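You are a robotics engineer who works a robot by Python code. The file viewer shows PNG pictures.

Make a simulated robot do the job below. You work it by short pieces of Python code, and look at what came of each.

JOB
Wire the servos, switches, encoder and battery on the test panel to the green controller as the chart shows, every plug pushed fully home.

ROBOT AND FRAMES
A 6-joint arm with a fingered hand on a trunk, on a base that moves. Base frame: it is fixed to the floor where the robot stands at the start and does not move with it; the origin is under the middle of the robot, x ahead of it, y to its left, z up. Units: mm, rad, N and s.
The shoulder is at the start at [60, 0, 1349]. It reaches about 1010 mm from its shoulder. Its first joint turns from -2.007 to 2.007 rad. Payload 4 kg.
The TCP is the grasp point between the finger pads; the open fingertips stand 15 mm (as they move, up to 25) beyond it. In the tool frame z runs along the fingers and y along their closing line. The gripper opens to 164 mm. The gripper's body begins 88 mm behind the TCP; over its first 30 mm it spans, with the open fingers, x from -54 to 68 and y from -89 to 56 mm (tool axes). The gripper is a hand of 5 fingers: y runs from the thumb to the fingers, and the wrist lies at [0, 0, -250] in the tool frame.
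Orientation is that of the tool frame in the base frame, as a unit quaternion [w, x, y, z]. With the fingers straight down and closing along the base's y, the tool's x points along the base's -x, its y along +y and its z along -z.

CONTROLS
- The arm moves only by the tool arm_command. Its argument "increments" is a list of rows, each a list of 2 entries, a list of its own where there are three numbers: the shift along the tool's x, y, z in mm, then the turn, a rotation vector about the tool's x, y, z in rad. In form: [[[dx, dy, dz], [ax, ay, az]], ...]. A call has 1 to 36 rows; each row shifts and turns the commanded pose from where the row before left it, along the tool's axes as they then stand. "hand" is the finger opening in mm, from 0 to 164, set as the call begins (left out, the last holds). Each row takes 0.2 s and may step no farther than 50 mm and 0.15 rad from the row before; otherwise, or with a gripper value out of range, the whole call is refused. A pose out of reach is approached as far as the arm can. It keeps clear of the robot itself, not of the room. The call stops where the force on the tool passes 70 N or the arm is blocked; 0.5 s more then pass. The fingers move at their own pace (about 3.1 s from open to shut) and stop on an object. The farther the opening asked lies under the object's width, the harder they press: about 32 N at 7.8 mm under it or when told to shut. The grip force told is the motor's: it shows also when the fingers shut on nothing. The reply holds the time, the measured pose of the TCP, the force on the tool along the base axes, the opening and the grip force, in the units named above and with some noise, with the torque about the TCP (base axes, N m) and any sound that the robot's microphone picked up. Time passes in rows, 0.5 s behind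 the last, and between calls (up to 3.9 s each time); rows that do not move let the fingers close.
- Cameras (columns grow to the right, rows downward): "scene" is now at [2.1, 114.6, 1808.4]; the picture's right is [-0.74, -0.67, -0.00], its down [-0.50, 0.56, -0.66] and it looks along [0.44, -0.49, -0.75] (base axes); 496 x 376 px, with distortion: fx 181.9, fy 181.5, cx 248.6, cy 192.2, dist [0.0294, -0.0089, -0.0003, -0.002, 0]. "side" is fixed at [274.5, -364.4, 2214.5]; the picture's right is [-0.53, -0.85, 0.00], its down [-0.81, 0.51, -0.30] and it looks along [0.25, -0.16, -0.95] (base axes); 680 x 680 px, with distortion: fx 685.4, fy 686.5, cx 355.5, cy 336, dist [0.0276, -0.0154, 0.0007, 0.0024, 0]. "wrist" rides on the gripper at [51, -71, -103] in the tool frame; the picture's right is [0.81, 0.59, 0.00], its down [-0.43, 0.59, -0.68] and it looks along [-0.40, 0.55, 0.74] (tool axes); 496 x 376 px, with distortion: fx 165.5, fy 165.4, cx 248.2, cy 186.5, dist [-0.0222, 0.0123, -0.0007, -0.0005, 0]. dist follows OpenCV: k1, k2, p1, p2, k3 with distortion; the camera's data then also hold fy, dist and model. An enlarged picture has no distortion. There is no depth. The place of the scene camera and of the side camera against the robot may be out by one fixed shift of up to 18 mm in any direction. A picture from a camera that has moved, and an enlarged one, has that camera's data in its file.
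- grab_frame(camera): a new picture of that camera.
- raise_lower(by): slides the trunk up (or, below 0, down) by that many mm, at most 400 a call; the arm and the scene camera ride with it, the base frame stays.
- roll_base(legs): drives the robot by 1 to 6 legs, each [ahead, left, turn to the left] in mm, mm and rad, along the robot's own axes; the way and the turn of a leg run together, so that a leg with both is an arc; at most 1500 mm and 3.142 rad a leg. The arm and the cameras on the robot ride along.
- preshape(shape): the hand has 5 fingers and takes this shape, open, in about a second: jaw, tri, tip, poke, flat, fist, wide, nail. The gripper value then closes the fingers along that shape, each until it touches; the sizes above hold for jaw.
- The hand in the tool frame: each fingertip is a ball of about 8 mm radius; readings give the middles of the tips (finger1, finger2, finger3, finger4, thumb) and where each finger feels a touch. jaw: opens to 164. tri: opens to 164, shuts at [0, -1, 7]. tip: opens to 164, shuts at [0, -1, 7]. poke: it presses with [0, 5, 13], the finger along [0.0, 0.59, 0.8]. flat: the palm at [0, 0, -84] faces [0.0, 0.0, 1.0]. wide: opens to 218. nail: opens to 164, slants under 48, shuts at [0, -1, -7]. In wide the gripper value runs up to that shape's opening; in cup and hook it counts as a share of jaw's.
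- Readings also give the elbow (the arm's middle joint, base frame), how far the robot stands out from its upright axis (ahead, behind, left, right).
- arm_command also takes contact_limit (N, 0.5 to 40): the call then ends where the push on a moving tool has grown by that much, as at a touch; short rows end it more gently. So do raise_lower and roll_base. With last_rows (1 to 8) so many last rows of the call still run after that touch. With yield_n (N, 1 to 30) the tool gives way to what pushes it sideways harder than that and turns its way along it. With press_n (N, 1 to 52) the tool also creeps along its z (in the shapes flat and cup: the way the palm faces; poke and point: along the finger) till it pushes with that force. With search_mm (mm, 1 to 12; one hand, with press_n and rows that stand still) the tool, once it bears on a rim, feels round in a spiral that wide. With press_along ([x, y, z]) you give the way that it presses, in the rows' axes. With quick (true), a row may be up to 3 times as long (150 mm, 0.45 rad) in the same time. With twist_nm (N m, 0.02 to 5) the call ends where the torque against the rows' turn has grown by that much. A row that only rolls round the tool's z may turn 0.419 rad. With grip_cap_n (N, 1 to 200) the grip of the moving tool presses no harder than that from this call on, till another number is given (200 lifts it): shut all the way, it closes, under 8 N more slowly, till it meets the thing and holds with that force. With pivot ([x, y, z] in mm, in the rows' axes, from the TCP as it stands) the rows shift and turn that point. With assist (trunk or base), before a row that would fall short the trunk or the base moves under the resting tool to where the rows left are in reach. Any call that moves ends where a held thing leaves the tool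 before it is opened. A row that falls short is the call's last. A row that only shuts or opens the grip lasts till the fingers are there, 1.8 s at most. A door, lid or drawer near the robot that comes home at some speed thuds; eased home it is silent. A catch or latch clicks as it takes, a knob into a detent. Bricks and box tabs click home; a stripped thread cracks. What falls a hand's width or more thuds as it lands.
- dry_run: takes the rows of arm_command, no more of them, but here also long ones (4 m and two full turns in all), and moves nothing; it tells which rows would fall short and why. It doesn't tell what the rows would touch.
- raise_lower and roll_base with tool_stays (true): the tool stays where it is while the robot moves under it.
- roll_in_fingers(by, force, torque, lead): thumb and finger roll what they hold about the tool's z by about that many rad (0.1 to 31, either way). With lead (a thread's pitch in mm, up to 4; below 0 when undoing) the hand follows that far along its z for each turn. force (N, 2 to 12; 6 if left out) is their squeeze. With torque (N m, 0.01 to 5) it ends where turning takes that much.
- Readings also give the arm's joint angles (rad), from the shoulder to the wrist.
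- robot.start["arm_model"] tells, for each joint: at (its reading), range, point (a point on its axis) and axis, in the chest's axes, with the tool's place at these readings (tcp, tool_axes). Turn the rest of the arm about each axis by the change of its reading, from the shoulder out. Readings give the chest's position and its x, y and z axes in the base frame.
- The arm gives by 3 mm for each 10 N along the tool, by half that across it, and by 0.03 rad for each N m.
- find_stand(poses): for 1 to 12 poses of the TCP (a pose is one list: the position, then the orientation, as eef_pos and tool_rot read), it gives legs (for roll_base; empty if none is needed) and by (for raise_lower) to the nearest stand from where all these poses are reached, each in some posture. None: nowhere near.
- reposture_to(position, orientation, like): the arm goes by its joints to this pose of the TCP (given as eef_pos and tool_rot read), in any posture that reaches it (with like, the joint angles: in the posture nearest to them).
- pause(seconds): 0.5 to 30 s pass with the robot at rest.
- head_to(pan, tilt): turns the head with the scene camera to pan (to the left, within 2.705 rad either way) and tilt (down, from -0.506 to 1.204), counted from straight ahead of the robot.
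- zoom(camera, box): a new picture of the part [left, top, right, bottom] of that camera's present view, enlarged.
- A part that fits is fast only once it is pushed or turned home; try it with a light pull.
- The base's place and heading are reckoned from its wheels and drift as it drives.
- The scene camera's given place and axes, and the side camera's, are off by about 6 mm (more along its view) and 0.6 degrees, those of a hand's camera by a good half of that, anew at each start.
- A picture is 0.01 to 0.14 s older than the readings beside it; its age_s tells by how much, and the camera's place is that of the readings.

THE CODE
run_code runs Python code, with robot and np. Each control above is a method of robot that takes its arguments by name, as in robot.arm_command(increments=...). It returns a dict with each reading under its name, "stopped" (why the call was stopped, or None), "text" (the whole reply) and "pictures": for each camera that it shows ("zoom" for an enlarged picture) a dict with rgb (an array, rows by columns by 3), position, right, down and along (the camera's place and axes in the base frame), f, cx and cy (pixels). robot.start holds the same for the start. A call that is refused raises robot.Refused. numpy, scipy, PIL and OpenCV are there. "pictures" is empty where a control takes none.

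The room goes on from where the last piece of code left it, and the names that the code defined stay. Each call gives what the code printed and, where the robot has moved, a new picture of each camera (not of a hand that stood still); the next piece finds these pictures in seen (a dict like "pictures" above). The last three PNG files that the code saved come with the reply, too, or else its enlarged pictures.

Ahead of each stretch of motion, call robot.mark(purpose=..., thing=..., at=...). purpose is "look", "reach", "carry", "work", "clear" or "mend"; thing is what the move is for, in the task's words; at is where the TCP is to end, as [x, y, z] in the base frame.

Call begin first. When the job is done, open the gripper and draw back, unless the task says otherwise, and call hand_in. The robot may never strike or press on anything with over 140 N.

Request:
begin()

```text
The code runs in /workdir/runs/start0.
clock: 0.0
eef_pos: [-21.3, -442.5, 1298.2]
tool_rot: [0.0, 0.0, 1.0, 0.0]
ft_force: [0.4, -0.6, -0.5]
torque: [0.01, 0.01, -0.03]
opening: 164.0
finger_force: 0.0
shape: jaw
fingertips: [[85.0, -28.3, 7.0], [52.8, 73.5, 6.8], [-53.6, 73.1, 6.7], [-84.7, -28.1, 7.2], [0.5, -90.1, 7.2]]
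joint angles: [1.751, 0.089, 0.0, 1.951, 0.0, 1.101, 2.962]
elbow: [47.8, -68.6, 1696.9]
trunk travel left (down, up): [-877.0, 113.0]
robot x, y, heading: [-5.1, 1.3, -0.005]
stands out: [308.0, 308.0, 308.0, 541.0]
chest position: [-0.9, -0.4, 1348.9]
chest axes: [[1.0, 0.0, 0.0006], [0.0, 1.0, 0.0005], [-0.0006, -0.0005, 1.0]]
head pan, tilt: [-0.836, 0.846]
at 0 s; pictures: scene, wrist, side
```

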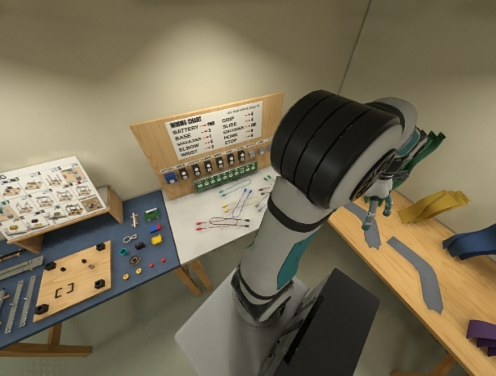

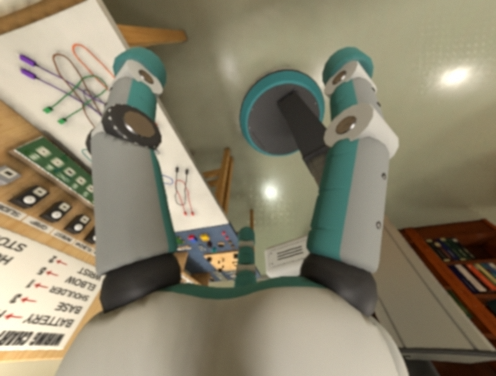

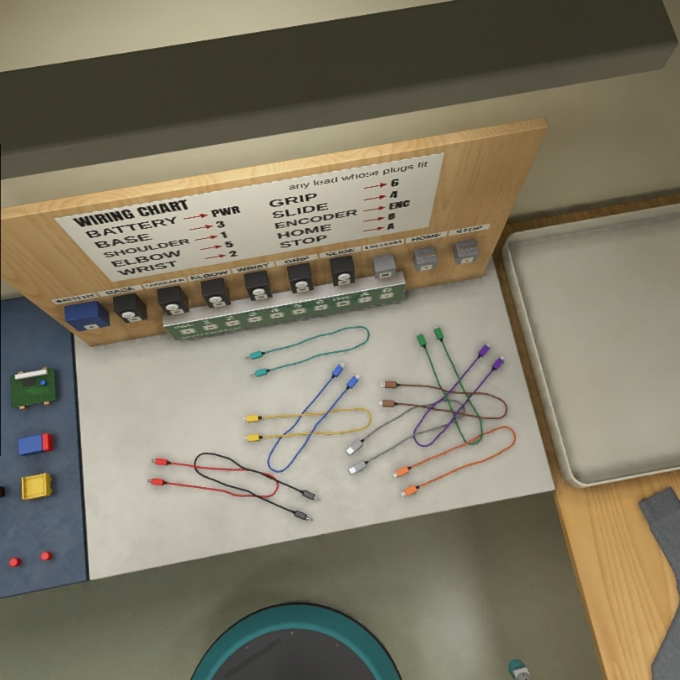

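```python
print(robot.start.keys())
for k,v in robot.start.items():
    if k!='pictures' : print(k, v)
for c,p in robot.start['pictures'].items():
    print(c, {k:v for k,v in p.items() if k!='rgb'})
from PIL import Image
def Z(cam,box,name):
    r=robot.zoom(camera=cam,box=box)
    p=r['pictures']['zoom']
    Image.fromarray(p['rgb']).save(name)
    return p
p=Z('side',[40,140,300,400],'a.png'); print({k:v for k,v in p.items() if k!='rgb'}, p['rgb'].shape)
p=Z('side',[260,130,520,390],'b.png')
p=Z('scene',[150,90,290,240],'c.png')
```

```text
dict_keys(['stopped', 'text', 'clock', 'eef_pos', 'tool_rot', 'ft_force', 'torque', 'opening', 'finger_force', 'shape', 'fingertips', 'joint angles', 'elbow', 'trunk travel left (down, up)', 'robot x, y, heading', 'stands out', 'chest position', 'chest axes', 'head pan, tilt', 'pictures', 'arm_model'])
stopped None
text clock: 0.0
eef_pos: [-21.3, -442.5, 1298.2]
tool_rot: [0.0, 0.0, 1.0, 0.0]
ft_force: [0.4, -0.6, -0.5]
torque: [0.01, 0.01, -0.03]
opening: 164.0
finger_force: 0.0
shape: jaw
fingertips: [[85.0, -28.3, 7.0], [52.8, 73.5, 6.8], [-53.6, 73.1, 6.7], [-84.7, -28.1, 7.2], [0.5, -90.1, 7.2]]
joint angles: [1.751, 0.089, 0.0, 1.951, 0.0, 1.101, 2.962]
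elbow: [47.8, -68.6, 1696.9]
trunk travel left (down, up): [-877.0, 113.0]
robot x, y, heading: [-5.1, 1.3, -0.005]
stands out: [308.0, 308.0, 308.0, 541.0]
chest position: [-0.9, -0.4, 1348.9]
chest axes: [[1.0, 0.0, 0.0006], [0.0, 1.0, 0.0005], [-0.0006, -0.0005, 1.0]]
head pan, tilt: [-0.836, 0.846]
clock 0.0
eef_pos [-21.3, -442.5, 1298.2]
tool_rot [0.0, 0.0, 1.0, 0.0]
ft_force [0.4, -0.6, -0.5]
torque [0.01, 0.01, -0.03]
opening 164.0
finger_force 0.0
shape jaw
fingertips [[85.0, -28.3, 7.0], [52.8, 73.5, 6.8], [-53.6, 73.1, 6.7], [-84.7, -28.1, 7.2], [0.5, -90.1, 7.2]]
joint angles [1.751, 0.089, 0.0, 1.951, 0.0, 1.101, 2.962]
elbow [47.8, -68.6, 1696.9]
trunk travel left (down, up) [-877.0, 113.0]
robot x, y, heading [-5.1, 1.3, -0.005]
stands out [308.0, 308.0, 308.0, 541.0]
chest position [-0.9, -0.4, 1348.9]
chest axes [[1.0, 0.0, 0.0006], [0.0, 1.0, 0.0005], [-0.0006, -0.0005, 1.0]]
head pan, tilt [-0.836, 0.846]
arm_model {'at': [1.75004, 0.08936, 0.0, 1.95145, -0.00017, 1.1006, 2.96252], 'range': [[-1.95477, 1.95477], [-0.31416, 2.70526], [0.0, 0.0], [0.03491, 2.56563], [-2.86234, 2.86234], [-1.41372, 1.41372], [-3.00197, 3.00197]], 'point': [[60.7, 0.6, -99.7], [60.8, 0.7, 0.3], [59.1, -8.6, 105.7], [48.4, -68.3, 348.2], [24.7, -199.2, 324.4], [-19.0, -440.4, 200.0], [-19.1, -440.4, 130.0]], 'axis': [[-0.0006, -0.0005, -1.0], [0.984, -0.1782, -0.0005], [0.0, 0.0, 0.0], [0.984, -0.1782, -0.0005], [-0.1592, -0.8775, -0.4525], [0.984, -0.1782, -0.0006], [-0.0007, -0.0005, -1.0]], 'slides': [False, False, False, False, False, False, False], 'tcp': [-19.2, -440.5, -50.0], 'tool_axes': [[-1.0, 0.0, 0.0007], [0.0, 1.0, -0.0005], [-0.0007, -0.0005, -1.0]]}
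scene {'position': array([   2.1,  114.6, 1808.4]), 'right': array([-7.424e-01, -6.700e-01, -7.000e-04]), 'down': array([-0.5016,  0.5565, -0.6623]), 'along': array([ 0.4442, -0.4913, -0.7492]), 'f': 181.9, 'cx': 248.6, 'cy': 192.2, 'fy': 181.5, 'dist': array([ 0.0294, -0.0089, -0.0003, -0.002 ,  0.    ]), 'model': 'radial', 'age_s': 0.042}
wrist {'position': array([ -72.6, -512.7, 1400.5]), 'right': array([-8.088e-01,  5.881e-01,  8.000e-04]), 'down': array([0.4328, 0.5941, 0.6781]), 'along': array([ 0.3984,  0.5488, -0.735 ]), 'f': 165.5, 'cx': 248.2, 'cy': 186.5, 'fy': 165.4, 'dist': array([-0.0222,  0.0123, -0.0007, -0.0005,  0.    ]), 'model': 'radial', 'age_s': 0.029}
side {'position': array([ 274.5, -364.4, 2214.5]), 'right': array([-0.5332, -0.846 ,  0.    ]), 'down': array([-0.8076,  0.509 , -0.2979]), 'along': array([ 0.2521, -0.1589, -0.9546]), 'f': 685.4, 'cx': 355.5, 'cy': 336.0, 'fy': 686.5, 'dist': array([ 0.0276, -0.0154,  0.0007,  0.0024,  0.    ]), 'model': 'radial', 'age_s': 0.076}
{'position': array([ 274.5, -364.4, 2214.5]), 'right': array([-0.5332, -0.846 ,  0.    ]), 'down': array([-0.8076,  0.509 , -0.2979]), 'along': array([ 0.2521, -0.1589, -0.9546]), 'f': 1796.6, 'cx': 825.4, 'cy': 512.3, 'age_s': 0.076} (680, 680, 3)
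at 0 s; pictures: a.png, b.png, c.png
```

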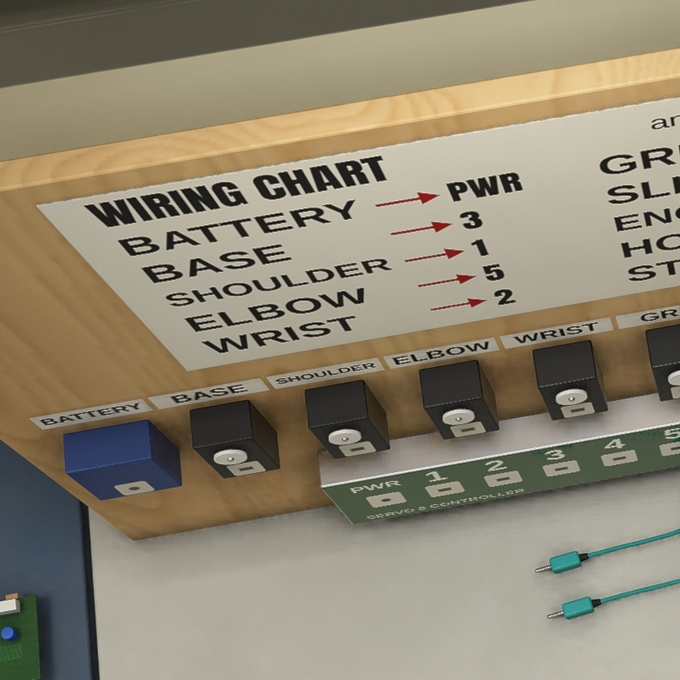

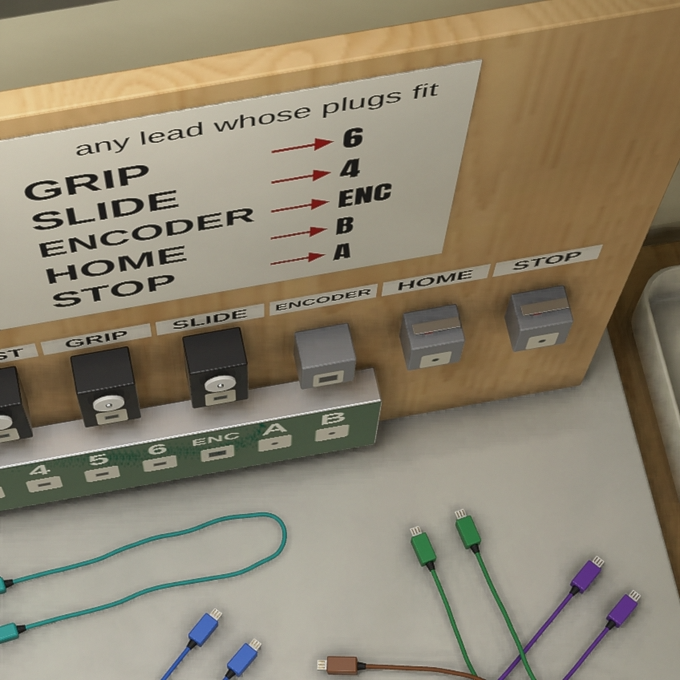

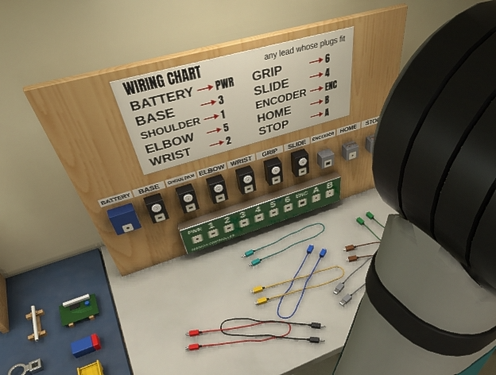

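```python
p=Z('side',[130,400,340,610],'a.png')
p=Z('side',[225,315,385,475],'b.png')
p=Z('side',[335,315,535,515],'c.png')
```

```text
at 0 s; pictures: a.png, b.png, c.png
```

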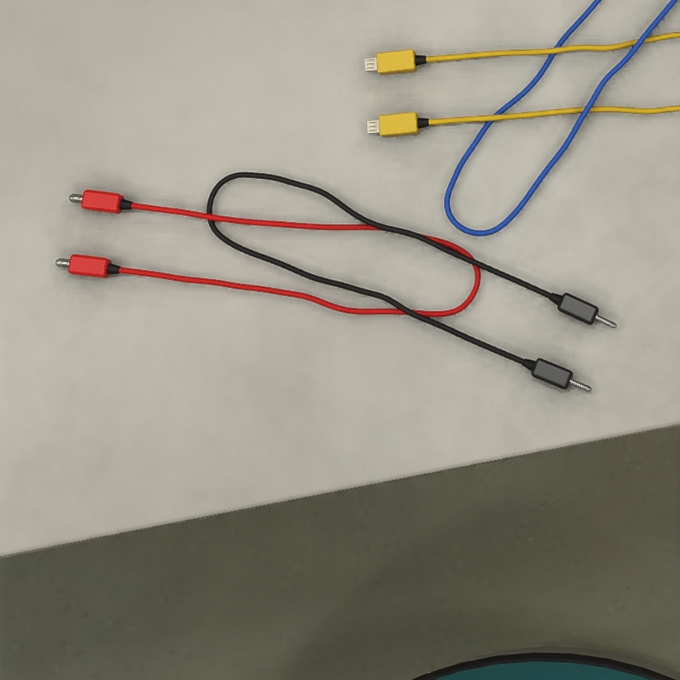

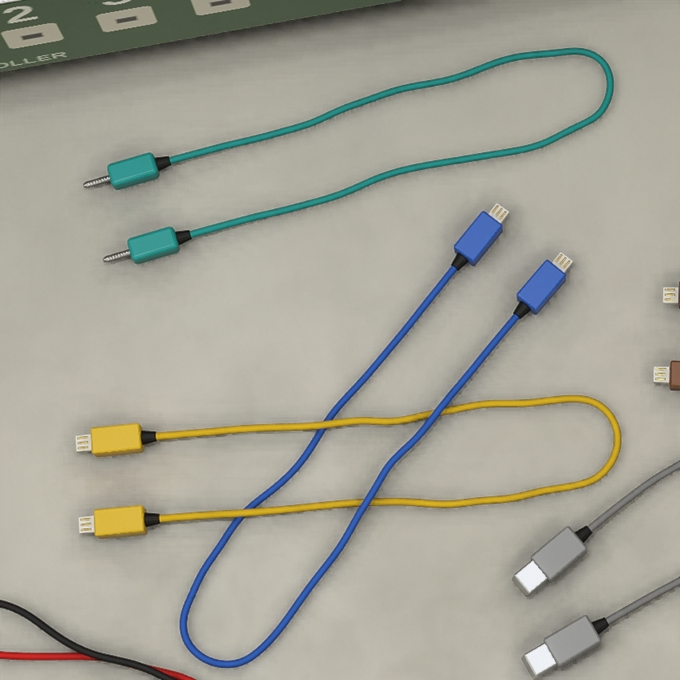

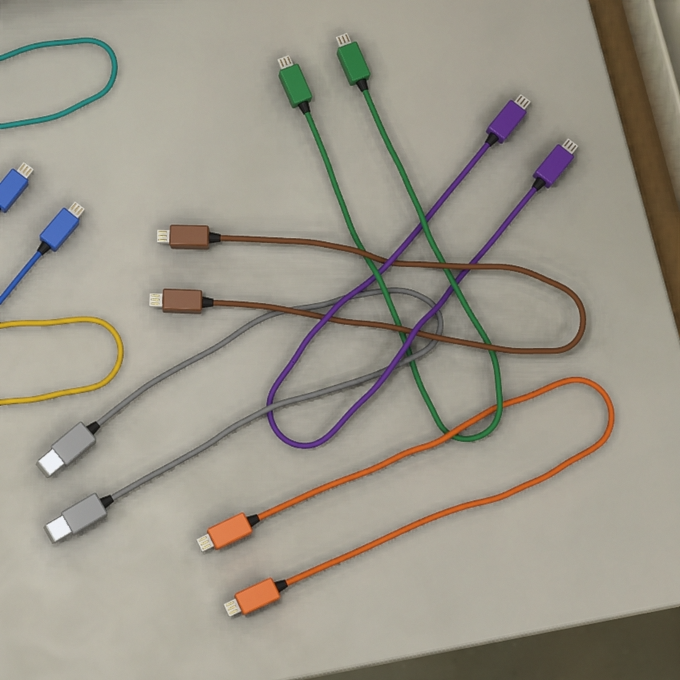

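```python
p=Z('side',[55,265,175,385],'a.png')
p=Z('side',[160,250,280,370],'b.png')
p=Z('side',[290,220,410,340],'c.png')
```

```text
at 0 s; pictures: a.png, b.png, c.png
```

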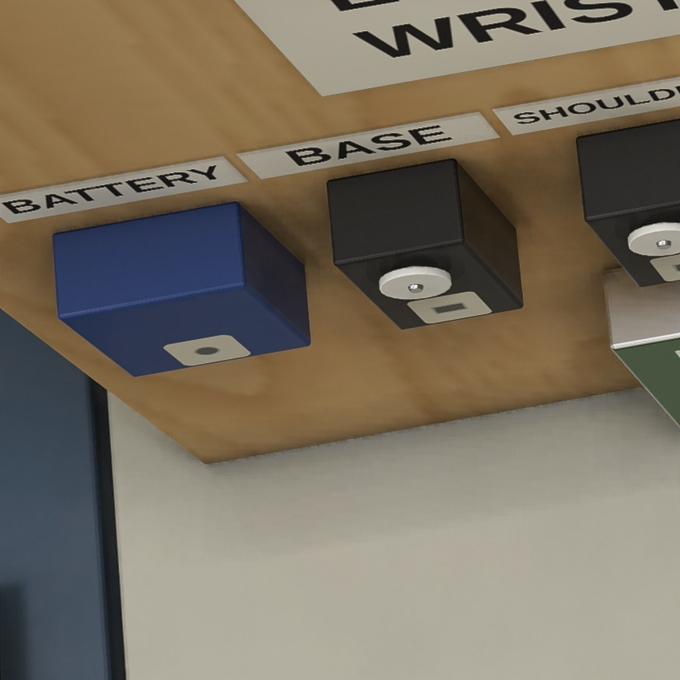

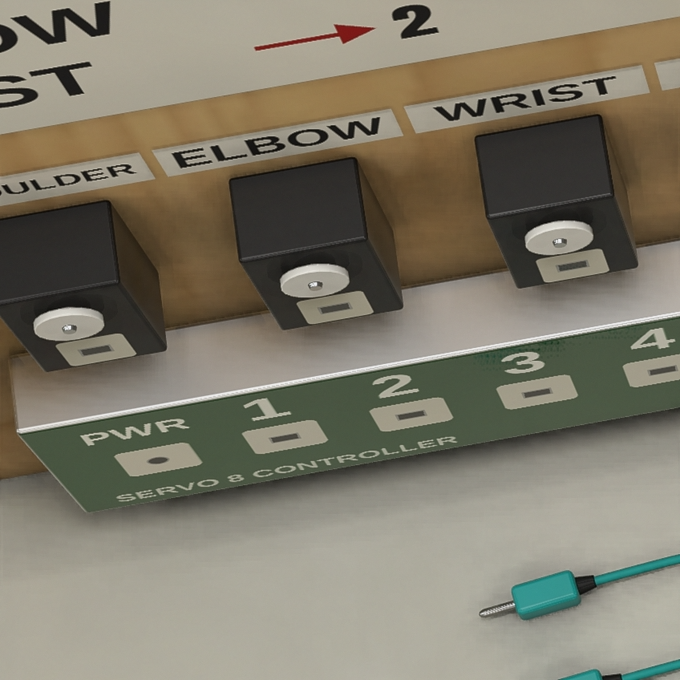

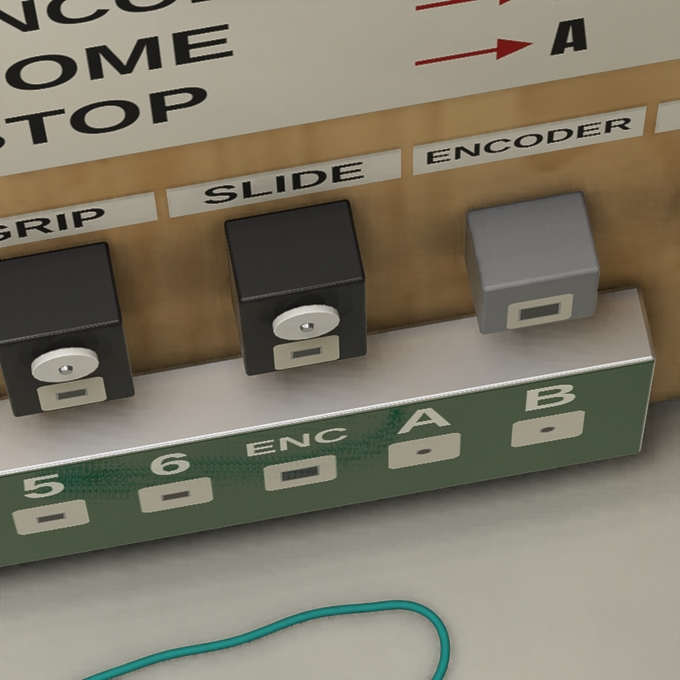

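```python
p=Z('side',[380,210,500,330],'a.png')
p=Z('scene',[160,150,222,197],'b.png')
p=Z('scene',[205,140,267,187],'c.png')
```

```text
at 0 s; pictures: a.png, b.png, c.png
```

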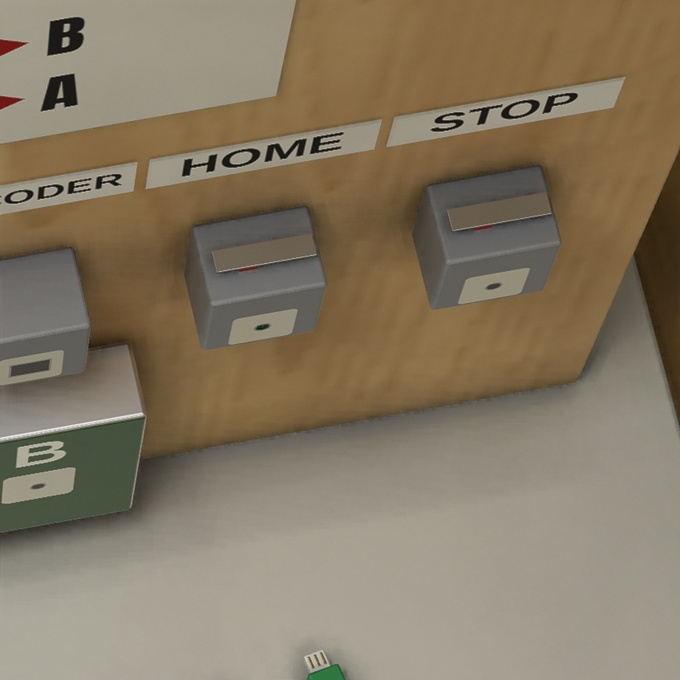

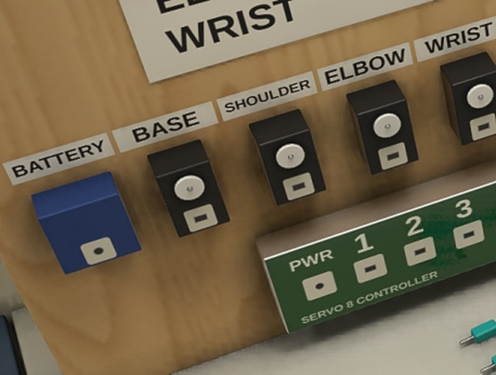

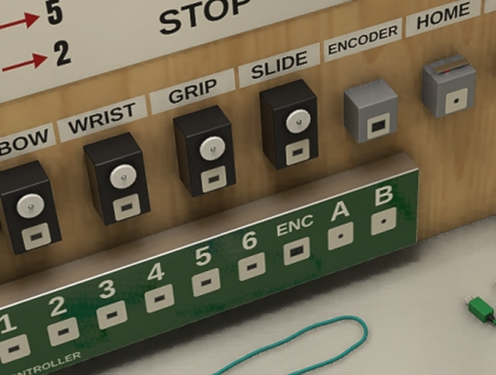

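```python
import cv2, pickle
from scipy.spatial.transform import Rotation as Rot
np.set_printoptions(precision=2,suppress=True,linewidth=160)
def ray(p,u,v):
    if 'dist' in p and p.get('dist') is not None:
        K=np.array([[p['f'],0,p['cx']],[0,p.get('fy',p['f']),p['cy']],[0,0,1]])
        x,y=cv2.undistortPoints(np.array([[[u,v]]],float),K,np.array(p['dist']))[0,0]
    else:
        x,y=(u-p['cx'])/p['f'],(v-p['cy'])/p['f']
    d=p['right']*x+p['down']*y+p['along']
    return np.array(p['position'],float),d/np.linalg.norm(d)
def proj(p,X):
    X=np.atleast_2d(X)-p['position']
    c=np.stack([X@p['right'],X@p['down'],X@p['along']],1)
    if 'dist' in p and p.get('dist') is not None:
        K=np.array([[p['f'],0,p['cx']],[0,p.get('fy',p['f']),p['cy']],[0,0,1]])
        uv=cv2.projectPoints(c,np.zeros(3),np.zeros(3),K,np.array(p['dist']))[0][:,0]
    else:
        uv=np.stack([c[:,0]/c[:,2]*p['f']+p['cx'],c[:,1]/c[:,2]*p['f']+p['cy']],1)
    return uv[0] if len(uv)==1 else uv
def tri(rays):
    A=np.zeros((3,3));b=np.zeros(3)
    for o,d in rays:
        M=np.eye(3)-np.outer(d,d);A+=M;b+=M@o
    X=np.linalg.solve(A,b)
    return X,[float(np.linalg.norm(np.cross(X-o,d))) for o,d in rays]
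def onz(r,z):
    o,d=r; return o+d*(z-o[2])/d[2]
def zm(cam,box):
    return robot.zoom(camera=cam,box=[int(round(x)) for x in box])['pictures']['zoom']
def darkc(p,u,v,rx,ry):
    g=p['rgb'].astype(float).mean(2)
    for it in range(3):
        u0,v0=int(round(u)),int(round(v))
        w=g[v0-ry:v0+ry+1,u0-rx:u0+rx+1]
        hi=np.percentile(w,80);lo=w.min()
        m=np.clip((hi-w)/(hi-lo)-0.35,0,0.4)
        yy,xx=np.mgrid[v0-ry:v0+ry+1,u0-rx:u0+rx+1]
        u,v=(m*xx).sum()/m.sum(),(m*yy).sum()/m.sum()
    return u,v
sA=zm('side',[55,265,175,385]); sB=zm('side',[160,250,280,370]); sC=zm('side',[290,220,410,340]); sD=zm('side',[380,210,500,330])
cA=zm('scene',[160,150,222,197]); cB=zm('scene',[205,140,267,187])
sidepx={'BATTERY':(sA,207,351),'BASE':(sA,450,308),'SHOULDER':(sB,96,350),'ELBOW':(sB,335,308),'WRIST':(sB,573,266),'GRIP':(sC,72,394),'SLIDE':(sC,306,353),'ENCODER':(sC,539,311),'HOME':(sD,262,327),'STOP':(sD,493,286),
'PWR':(sB,158,460),'1':(sB,285,437),'2':(sB,411,414),'3':(sB,537,392),'4':(sB,662,370),'5':(sC,50,517),'6':(sC,176,495),'ENC':(sC,300,473),'A':(sC,424,451),'B':(sC,547,429)}
scenepx={'BATTERY':(cA,98,250),'BASE':(cA,201,218),'SHOULDER':(cA,299,186),'ELBOW':(cA,393,156),'WRIST':(cB,127,207),'GRIP':(cB,214,179),'SLIDE':(cB,298,152),'ENCODER':(cB,378,126),'HOME':(cB,456,100),
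'PWR':(cA,319,286),'1':(cA,370,268),'2':(cA,420,251),'3':(cB,112,314),'4':(cB,160,298),'5':(cB,206,282),'6':(cB,252,267),'ENC':(cB,297,251),'A':(cB,341,236),'B':(cB,384,221)}
sideR={};sceneR={}
for k,(p,u,v) in sidepx.items():
    uu,vv=darkc(p,u,v,16,7) if k!='4' else (u,v)
    sideR[k]=ray(p,uu,vv)
for k,(p,u,v) in scenepx.items():
    uu,vv=darkc(p,u,v,8,6); sceneR[k]=ray(p,uu,vv)
S0={}
for k in sceneR:
    X,e=tri([sideR[k],sceneR[k]]);S0[k]=X;print(k,X,np.round(e,1))
z=zm('scene',[180,200,262,262]);Image.fromarray(z['rgb']).save('a.png'); cC=z
z=zm('scene',[210,170,292,232]);Image.fromarray(z['rgb']).save('b.png'); cD=z
```

```text
BATTERY [ 866.1  -159.87 1021.16] [5.1 5.1]
BASE [ 837.19 -232.73 1022.29] [5.4 5.4]
SHOULDER [ 808.26 -305.49 1023.52] [5.6 5.6]
ELBOW [ 779.35 -378.2  1024.78] [5.8 5.8]
WRIST [ 750.86 -450.8  1025.64] [6.2 6.2]
GRIP [ 721.97 -523.32 1027.04] [6.4 6.4]
SLIDE [ 693.18 -595.72 1028.37] [6.7 6.7]
ENCODER [ 664.44 -667.88 1029.81] [6.9 6.9]
HOME [ 635.66 -739.94 1031.24] [7.2 7.2]
PWR [ 809.41 -299.64  912.94] [5.7 5.7]
1 [ 792.83 -341.4   913.61] [5.8 5.8]
2 [ 776.4  -383.14  914.28] [6. 6.]
3 [ 760.15 -424.71  914.29] [6.3 6.3]
4 [ 743.66 -466.4   915.13] [6.3 6.3]
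5 [ 727.09 -508.1   915.93] [6.5 6.5]
6 [ 710.62 -549.7   916.63] [6.7 6.7]
ENC [ 694.15 -591.37  917.31] [6.9 6.9]
A [ 677.53 -632.8   918.3 ] [7. 7.]
B [ 660.95 -674.27  919.28] [7.1 7.1]
at 0 s; pictures: a.png, b.png
```

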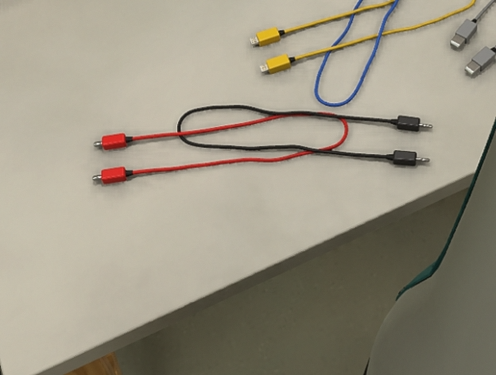

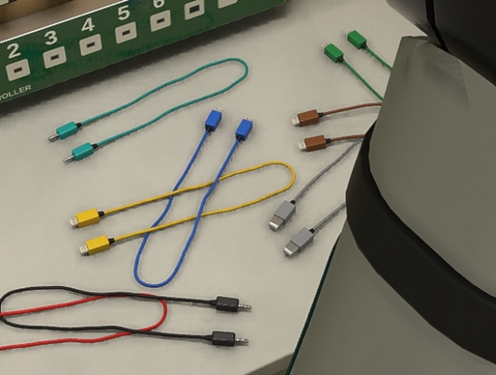

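```python
pA=zm('side',[130,400,340,610]);pB=zm('side',[225,315,385,475]);pC=zm('side',[335,315,535,515])
pairs={'red1':((pA,102,201),(cC,114,141)),'red2':((pA,89,265),(cC,113,174)),'blk1':((pA,578,308),(cC,408,123)),'blk2':((pA,552,373),(cC,405,157)),
'yel1':((pB,117,440),(cD,87,217)),'yel2':((pB,120,520),(cD,97,245)),'teal1':((pB,133,171),(cD,67,129)),'teal2':((pB,153,244),(cD,82,150)),
'blue1':((pB,479,237),(cD,213,120)),'blue2':((pB,542,286),(cD,244,129)),'brown1':((pC,189,236),(cD,308,117)),'brown2':((pC,182,300),(cD,314,143)),'grey1':((pB,559,553),(cD,285,211)),'green1':((pC,295,86),(cD,333,52))}
for k,(a,b) in pairs.items():
    print(k,*tri([ray(*a),ray(*b)]))
wA=zm('wrist',[0,120,110,204]);Image.fromarray(wA['rgb']).save('a.png')
wB=zm('wrist',[0,170,110,254]);Image.fromarray(wB['rgb']).save('b.png')
wC=zm('wrist',[0,30,140,136]);Image.fromarray(wC['rgb']).save('c.png')
```

```text
red1 [ 624.02 -126.53  846.23] [4.112667565215518, 4.112667565215422]
red2 [ 593.87 -102.23  846.96] [4.161496533142593, 4.161496533142522]
blk1 [ 414.88 -339.59  850.79] [4.896224041785319, 4.896224041785373]
blk2 [ 390.24 -307.35  852.09] [4.406957106177805, 4.406957106177778]
yel1 [ 602.99 -320.38  850.32] [5.639345116855264, 5.63934511685544]
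yel2 [ 569.55 -302.95  847.51] [5.2389469868813165, 5.238946986881402]
teal1 [ 713.73 -392.17  851.5 ] [5.984090354669862, 5.984090354669624]
teal2 [ 676.99 -382.11  851.24] [6.122279565707073, 6.122279565707172]
blue1 [ 596.53 -517.09  851.31] [6.528594323184027, 6.528594323183817]
blue2 [ 559.37 -529.9   852.69] [6.360649136091528, 6.360649136091717]
brown1 [ 514.21 -592.33  855.77] [6.531822576039607, 6.531822576039714]
brown2 [ 484.62 -567.97  852.81] [6.820142846482608, 6.820142846482462]
grey1 [ 446.13 -468.97  854.08] [5.626361469719423, 5.626361469719457]
green1 [ 558.96 -697.    856.86] [7.7082656808833905, 7.708265680883231]
at 0 s; pictures: a.png, b.png, c.png
```

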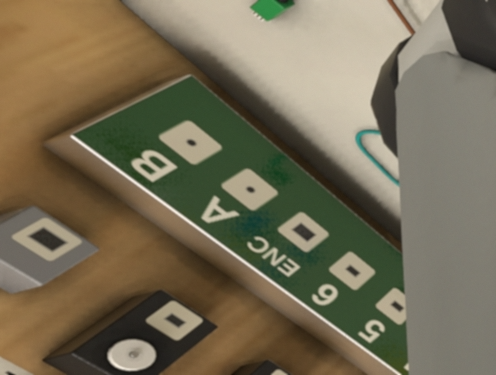

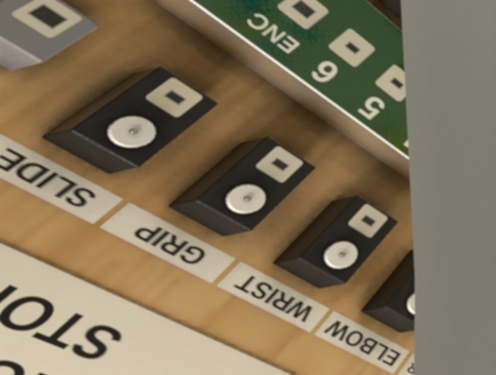

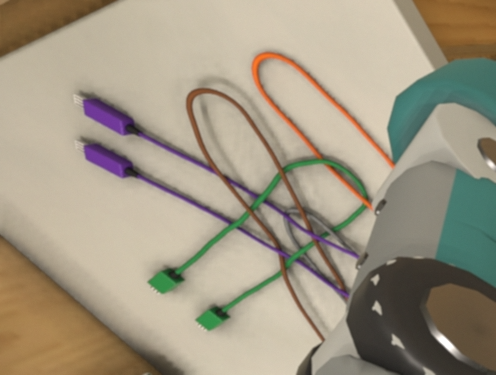

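```python
robot.mark(purpose='reach',thing='first plug',at=[-21,-442,1298])
r=robot.preshape(shape='nail');print(r['text'])
z=zm('scene',[330,150,430,260]);Image.fromarray(z['rgb']).save('a.png')
```

```text
clock: 0.9
eef_pos: [-21.2, -442.5, 1298.0]
tool_rot: [0.001, 0.0, 1.0, 0.0]
ft_force: [0.3, -0.5, -0.2]
torque: [-0.02, -0.01, 0.0]
opening: 164.0
finger_force: 0.1
shape: nail
fingertips: [[111.4, -36.4, -9.1], [52.8, 73.5, 6.8], [-53.6, 73.1, 6.7], [-110.8, -36.2, -8.3], [0.5, -90.1, 7.2]]
joint angles: [1.751, 0.089, 0.0, 1.951, 0.0, 1.101, 2.962]
elbow: [47.8, -68.6, 1696.9]
trunk travel left (down, up): [-877.0, 113.0]
robot x, y, heading: [-5.1, 1.3, -0.005]
stands out: [308.0, 308.0, 308.0, 541.0]
chest position: [-0.9, -0.4, 1348.9]
chest axes: [[1.0, 0.0, 0.0006], [0.0, 1.0, 0.0005], [-0.0006, -0.0005, 1.0]]
head pan, tilt: [-0.836, 0.846]
at 1 s; pictures: scene, wrist, side, a.png
```

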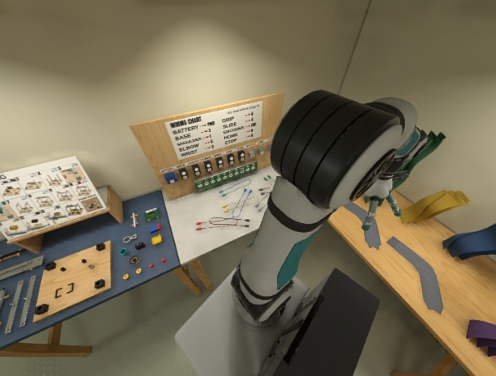

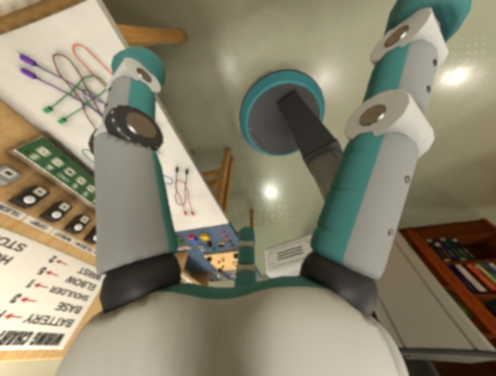

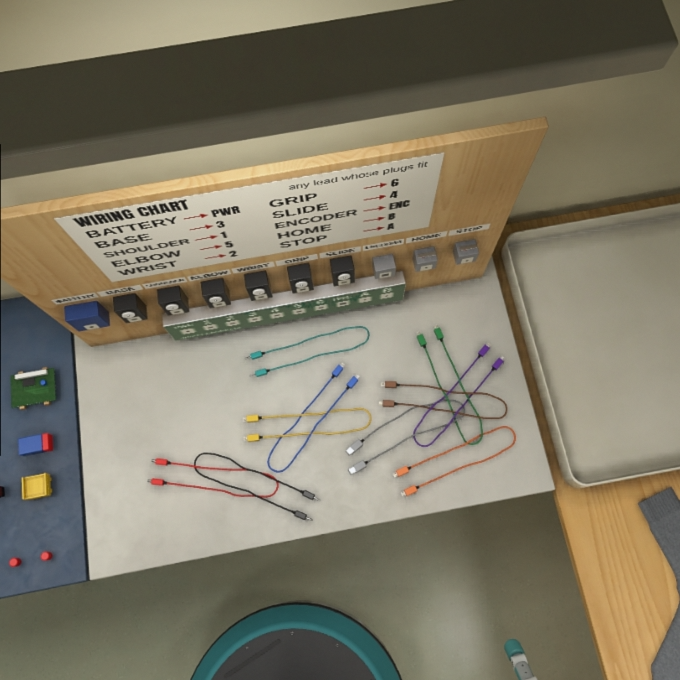

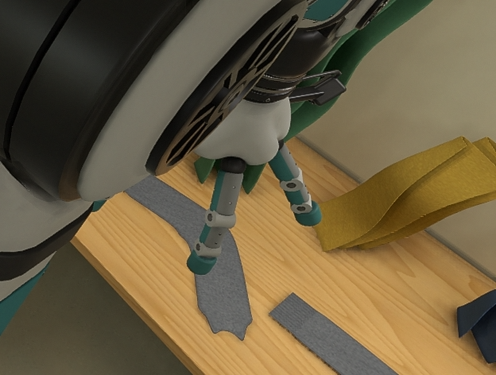

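```python
AM=robot.start['arm_model']
def fk(q):
    R=np.eye(3);t=np.zeros(3)
    pts=[]
    for i in range(7):
        ax=np.array(AM['axis'][i]);p=np.array(AM['point'][i])
        pts.append(R@p+t)
        if np.linalg.norm(ax)<.5: continue
        Ri=Rot.from_rotvec(ax/np.linalg.norm(ax)*(q[i]-AM['at'][i])).as_matrix()
        t=t+R@(p-Ri@p);R=R@Ri
    return R@np.array(AM['tcp'])+t, R@np.array(AM['tool_axes']).T, pts
P,R_,pts=fk(np.zeros(7));print(P,R_,np.array(pts))
side0=robot.start['pictures']['side']
for nm,uv in {'front left':(89,580),'front right':(554,490),'back right':(497,270),'panel bl':(91,346),'panel br':(483,277)}.items():
    print(nm,onz(ray(side0,*uv),846))
for nm,box in [('a',[240,405,280,445]),('b',[338,436,378,476]),('c',[243,345,283,385])]:
    z=zm('side',box);Image.fromarray(z['rgb']).save(nm+'.png');print(z['f'])
```

```text
[  61.48    1.07 1007.34] [[-0. -1.  0.]
 [ 1. -0.  0.]
 [-0.  0.  1.]] [[ 60.7    0.6  -99.7 ]
 [ 60.7    0.68   0.3 ]
 [ 60.84   0.66 106.12]
 [ 99.91   0.78 353.02]
 [ 61.03   0.86 482.45]
 [ 61.25   1.04 757.34]
 [ 61.33   1.01 827.34]]
front left [498.24  86.02 846.  ]
front right [ 165.21 -751.53  846.  ]
back right [ 599.38 -928.8   846.  ]
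panel bl [ 911.01 -115.23  846.  ]
panel br [ 602.18 -894.06  846.  ]
10522.3
10522.3
10522.3
at 1 s; pictures: a.png, b.png, c.png
```

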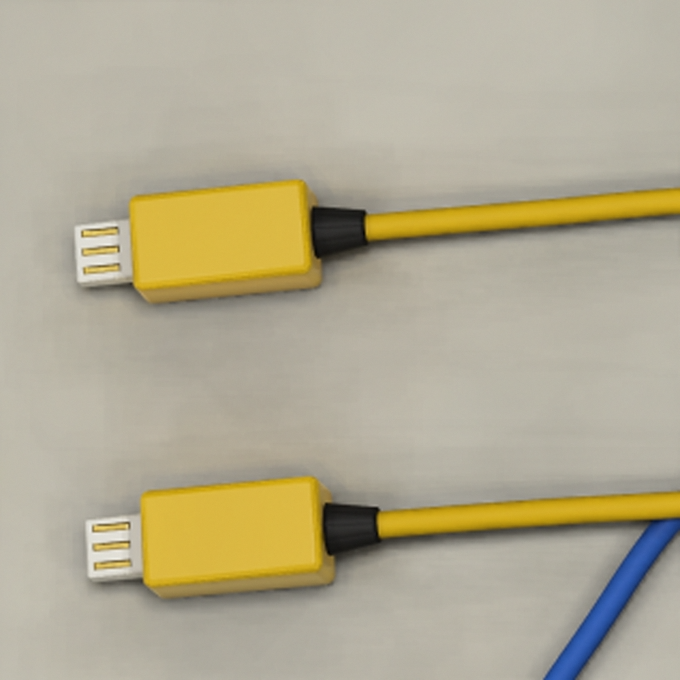

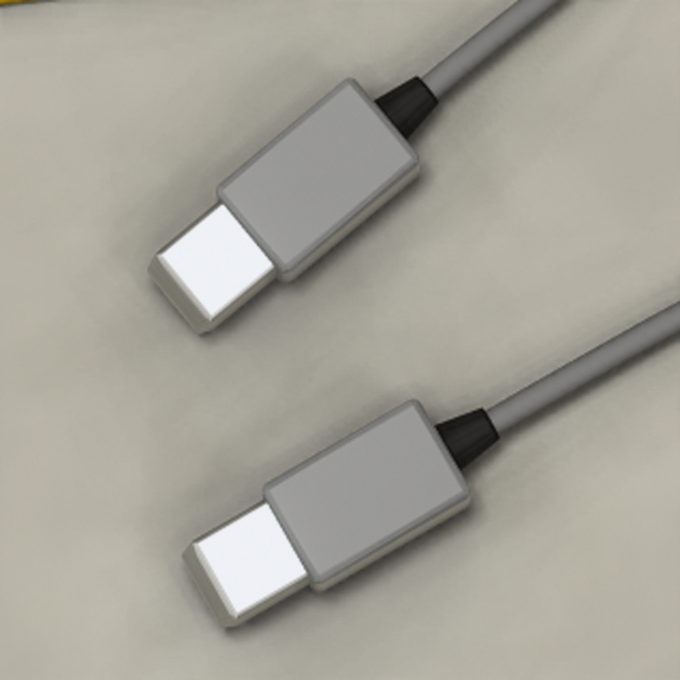

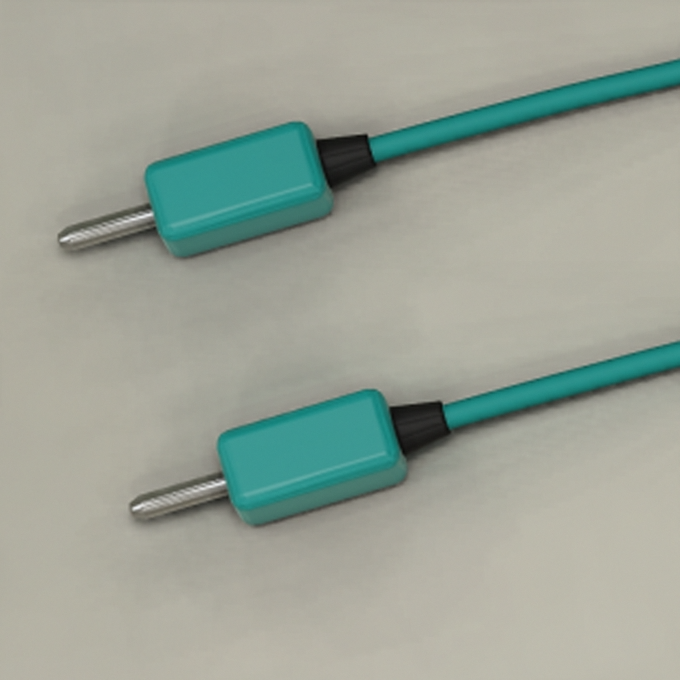

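```python
def q2R(q): return Rot.from_quat([q[1],q[2],q[3],q[0]]).as_matrix()
def R2q(R):
    q=Rot.from_matrix(R).as_quat();return [float(q[3]),float(q[0]),float(q[1]),float(q[2])]
last=r
def pose(r=None):
    r=r or last
    return np.array(r['eef_pos'],float),q2R(r['tool_rot'])
def rows_from(poses,P0,R0):
    rows=[]
    for P,R in poses:
        d=R0.T@(P-P0);w=Rot.from_matrix(R0.T@R).as_rotvec()
        rows.append([[float(x) for x in d],[float(x) for x in w]]);P0,R0=P,R
    return rows
ang=np.radians(-21.6)
A_=np.array([np.cos(ang),np.sin(ang),0]);L_=np.array([-np.sin(ang),np.cos(ang),0]);U_=np.array([0,0,1.])
def W(a,l,z): return A_*a+L_*l+U_*z
def PF(X): X=np.array(X);return np.array([X@A_,X@L_,X[2]])
P0,R0=pose()
P1=W(560,-190,1130)
n=22
poses=[]
for i in range(1,n+1):
    s=i/n; s=0.65*s+0.35*(3*s*s-2*s**3)
    mid=np.array([230,-450,1290.])
    P=(1-s)**2*P0+2*s*(1-s)*mid+s*s*P1
    poses.append((P,Rot.from_rotvec([0,0,s*np.radians(160)]).as_matrix()@R0))
rows=rows_from(poses,P0,R0)
print(robot.dry_run(increments=rows)['text'])
robot.mark(purpose='reach',thing='first plug',at=P1.tolist())
last=robot.arm_command(increments=rows,hand=30);print(last['text'])
```

```text
every row is in reach
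fingertips at the last pose, as now bent (base frame): [[568.0, -386.0, 1138.0], [476.0, -468.0, 1122.0], [377.0, -432.0, 1123.0], [360.0, -310.0, 1139.0], [482.0, -297.0, 1122.0]]
clock: 6.5
eef_pos: [451.0, -381.8, 1129.8]
tool_rot: [-0.001, 0.985, -0.175, -0.004]
ft_force: [0.4, -0.1, 1.0]
torque: [-0.01, -0.02, -0.02]
opening: 29.1
finger_force: 0.0
shape: nail
fingertips: [[113.0, -35.6, -10.4], [13.0, 18.0, -7.5], [-12.9, 19.8, -7.0], [-113.5, -36.0, -10.0], [-0.3, -22.8, -7.7]]
joint angles: [0.771, 0.567, 0.0, 1.747, -0.005, 0.833, 1.155]
elbow: [217.8, -156.2, 1626.6]
joints allow a turn about the tool's z of: [1.745, -4.014]
trunk travel left (down, up): [-877.0, 113.0]
robot x, y, heading: [-5.1, 1.3, -0.005]
stands out: [581.0, 308.0, 308.0, 457.0]
chest position: [1.2, -1.5, 1349.8]
chest axes: [[1.0, 0.0, -0.0011], [0.0, 1.0, 0.0006], [0.0011, -0.0006, 1.0]]
head pan, tilt: [-0.836, 0.846]
at 7 s; pictures: scene, wrist, side
```

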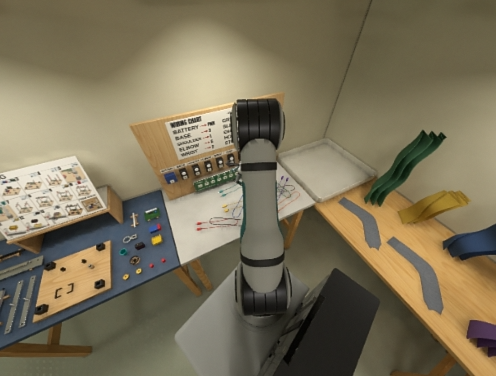

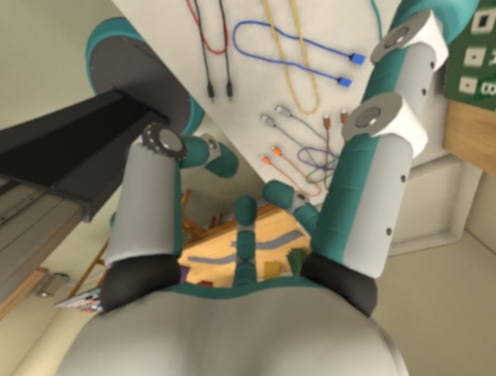

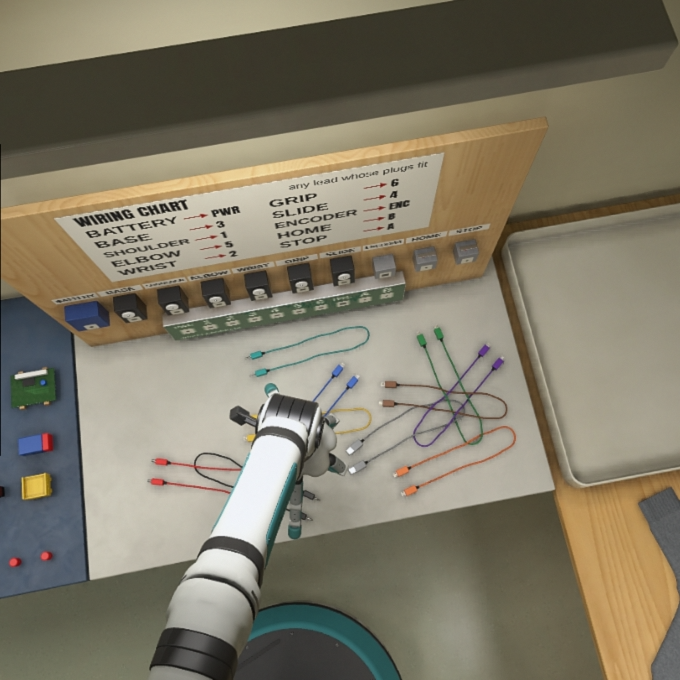

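```python
import time
z1=zm('wrist',[90,90,290,300]);Image.fromarray(z1['rgb']).save('a.png');print(z1['rgb'].shape,z1['f'],z1['cx'],z1['cy'])
z2=zm('wrist',[250,0,496,300]);Image.fromarray(z2['rgb']).save('b.png');print(z2['rgb'].shape,z2['f'],z2['cx'],z2['cy'])
z3=zm('side',[215,375,385,545]);Image.fromarray(z3['rgb']).save('c.png')
```

```text
(375, 496, 3) 293.1 351.8 171.9
(375, 496, 3) 205.1 178.7 232.6
at 7 s; pictures: a.png, b.png, c.png
```

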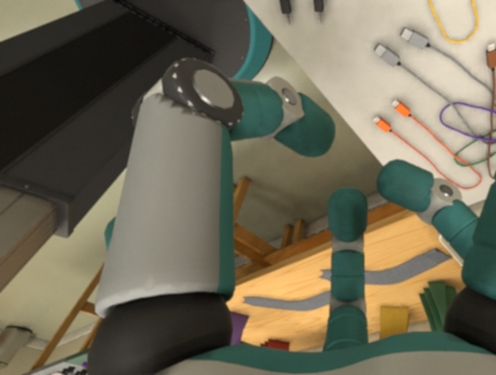

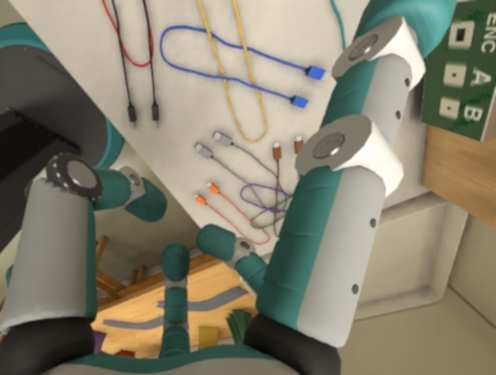

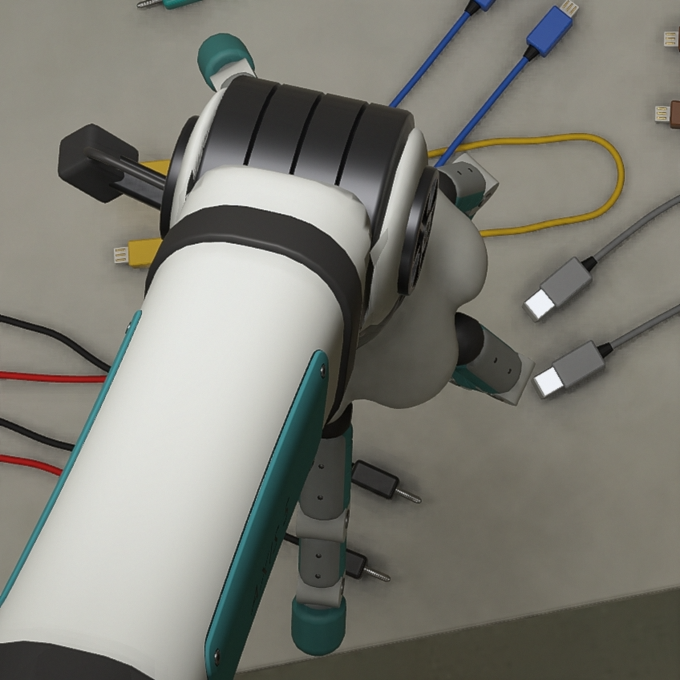

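```python
def toolray(p,u,v,r):
    P,R=pose(r);o,d=ray(p,u,v);return R.T@(o-P),R.T@d
def fplane(tr,angdeg,off):
    e=np.array([np.cos(np.radians(angdeg)),np.sin(np.radians(angdeg)),0]);n=np.array([-e[1],e[0],0])
    o,d=tr
    if n@o<0:n=-n
    X=o+d*(off-n@o)/(n@d);return round(X@e,1),round(X[2],1)
w0=robot.start['pictures']['wrist']
print('cam in tool',toolray(w0,0,0,robot.start)[0],toolray(z1,0,0,last)[0])
for off in (8,10):
  print('off',off)
  print('thumb open mid',fplane(toolray(w0,139,124,robot.start),270,off),'dist',fplane(toolray(w0,146,77,robot.start),270,off*.9),'base',fplane(toolray(w0,140,285,robot.start),270,0))
  print('thumb nail mid',fplane(toolray(z1,210,93,last),270,off),'dist',fplane(toolray(z1,289,96,last),270,off*.9),'tip',fplane(toolray(z1,310,131,last),270,0),'base',fplane(toolray(z1,160,335,last),270,0))
  print('f1 open mid',fplane(toolray(w0,346,125,robot.start),-18,off),'dist',fplane(toolray(w0,339,77,robot.start),-18,off*.9))
  print('f1 wide mid',fplane(toolray(z2,326,146,last),-18,off),'dist',fplane(toolray(z2,365,46,last),-18,off*.9),'base',fplane(toolray(z2,292,350,last),-18,0))
  print('f2 nail dist',fplane(toolray(z1,445,191,last),54,off*.9),'tip',fplane(toolray(z1,399,182,last),54,0))
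```

```text
cam in tool [  51.3  -70.2 -102.3] [  51.07  -71.09 -102.98]
off 8
thumb open mid (np.float64(74.0), np.float64(-46.5)) dist (np.float64(85.6), np.float64(-16.9)) base (np.float64(47.9), np.float64(-88.2))
thumb nail mid (np.float64(64.5), np.float64(-44.2)) dist (np.float64(45.5), np.float64(-16.0)) tip (np.float64(28.1), np.float64(-9.4)) base (np.float64(49.5), np.float64(-87.3))
f1 open mid (np.float64(71.9), np.float64(-43.4)) dist (np.float64(84.1), np.float64(-9.5))
f1 wide mid (np.float64(77.4), np.float64(-46.9)) dist (np.float64(102.3), np.float64(-21.6)) base (np.float64(43.7), np.float64(-86.5))
f2 nail dist (np.float64(40.0), np.float64(-14.4)) tip (np.float64(22.3), np.float64(-7.4))
off 10
thumb open mid (np.float64(73.8), np.float64(-49.1)) dist (np.float64(84.9), np.float64(-20.3)) base (np.float64(47.9), np.float64(-88.2))
thumb nail mid (np.float64(64.8), np.float64(-46.9)) dist (np.float64(46.5), np.float64(-19.5)) tip (np.float64(28.1), np.float64(-9.4)) base (np.float64(49.5), np.float64(-87.3))
f1 open mid (np.float64(71.9), np.float64(-46.1)) dist (np.float64(83.6), np.float64(-13.3))
f1 wide mid (np.float64(77.1), np.float64(-49.4)) dist (np.float64(101.0), np.float64(-24.9)) base (np.float64(43.7), np.float64(-86.5))
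f2 nail dist (np.float64(38.4), np.float64(-16.5)) tip (np.float64(22.3), np.float64(-7.4))
at 7 s; pictures: none, as the robot has not moved
```

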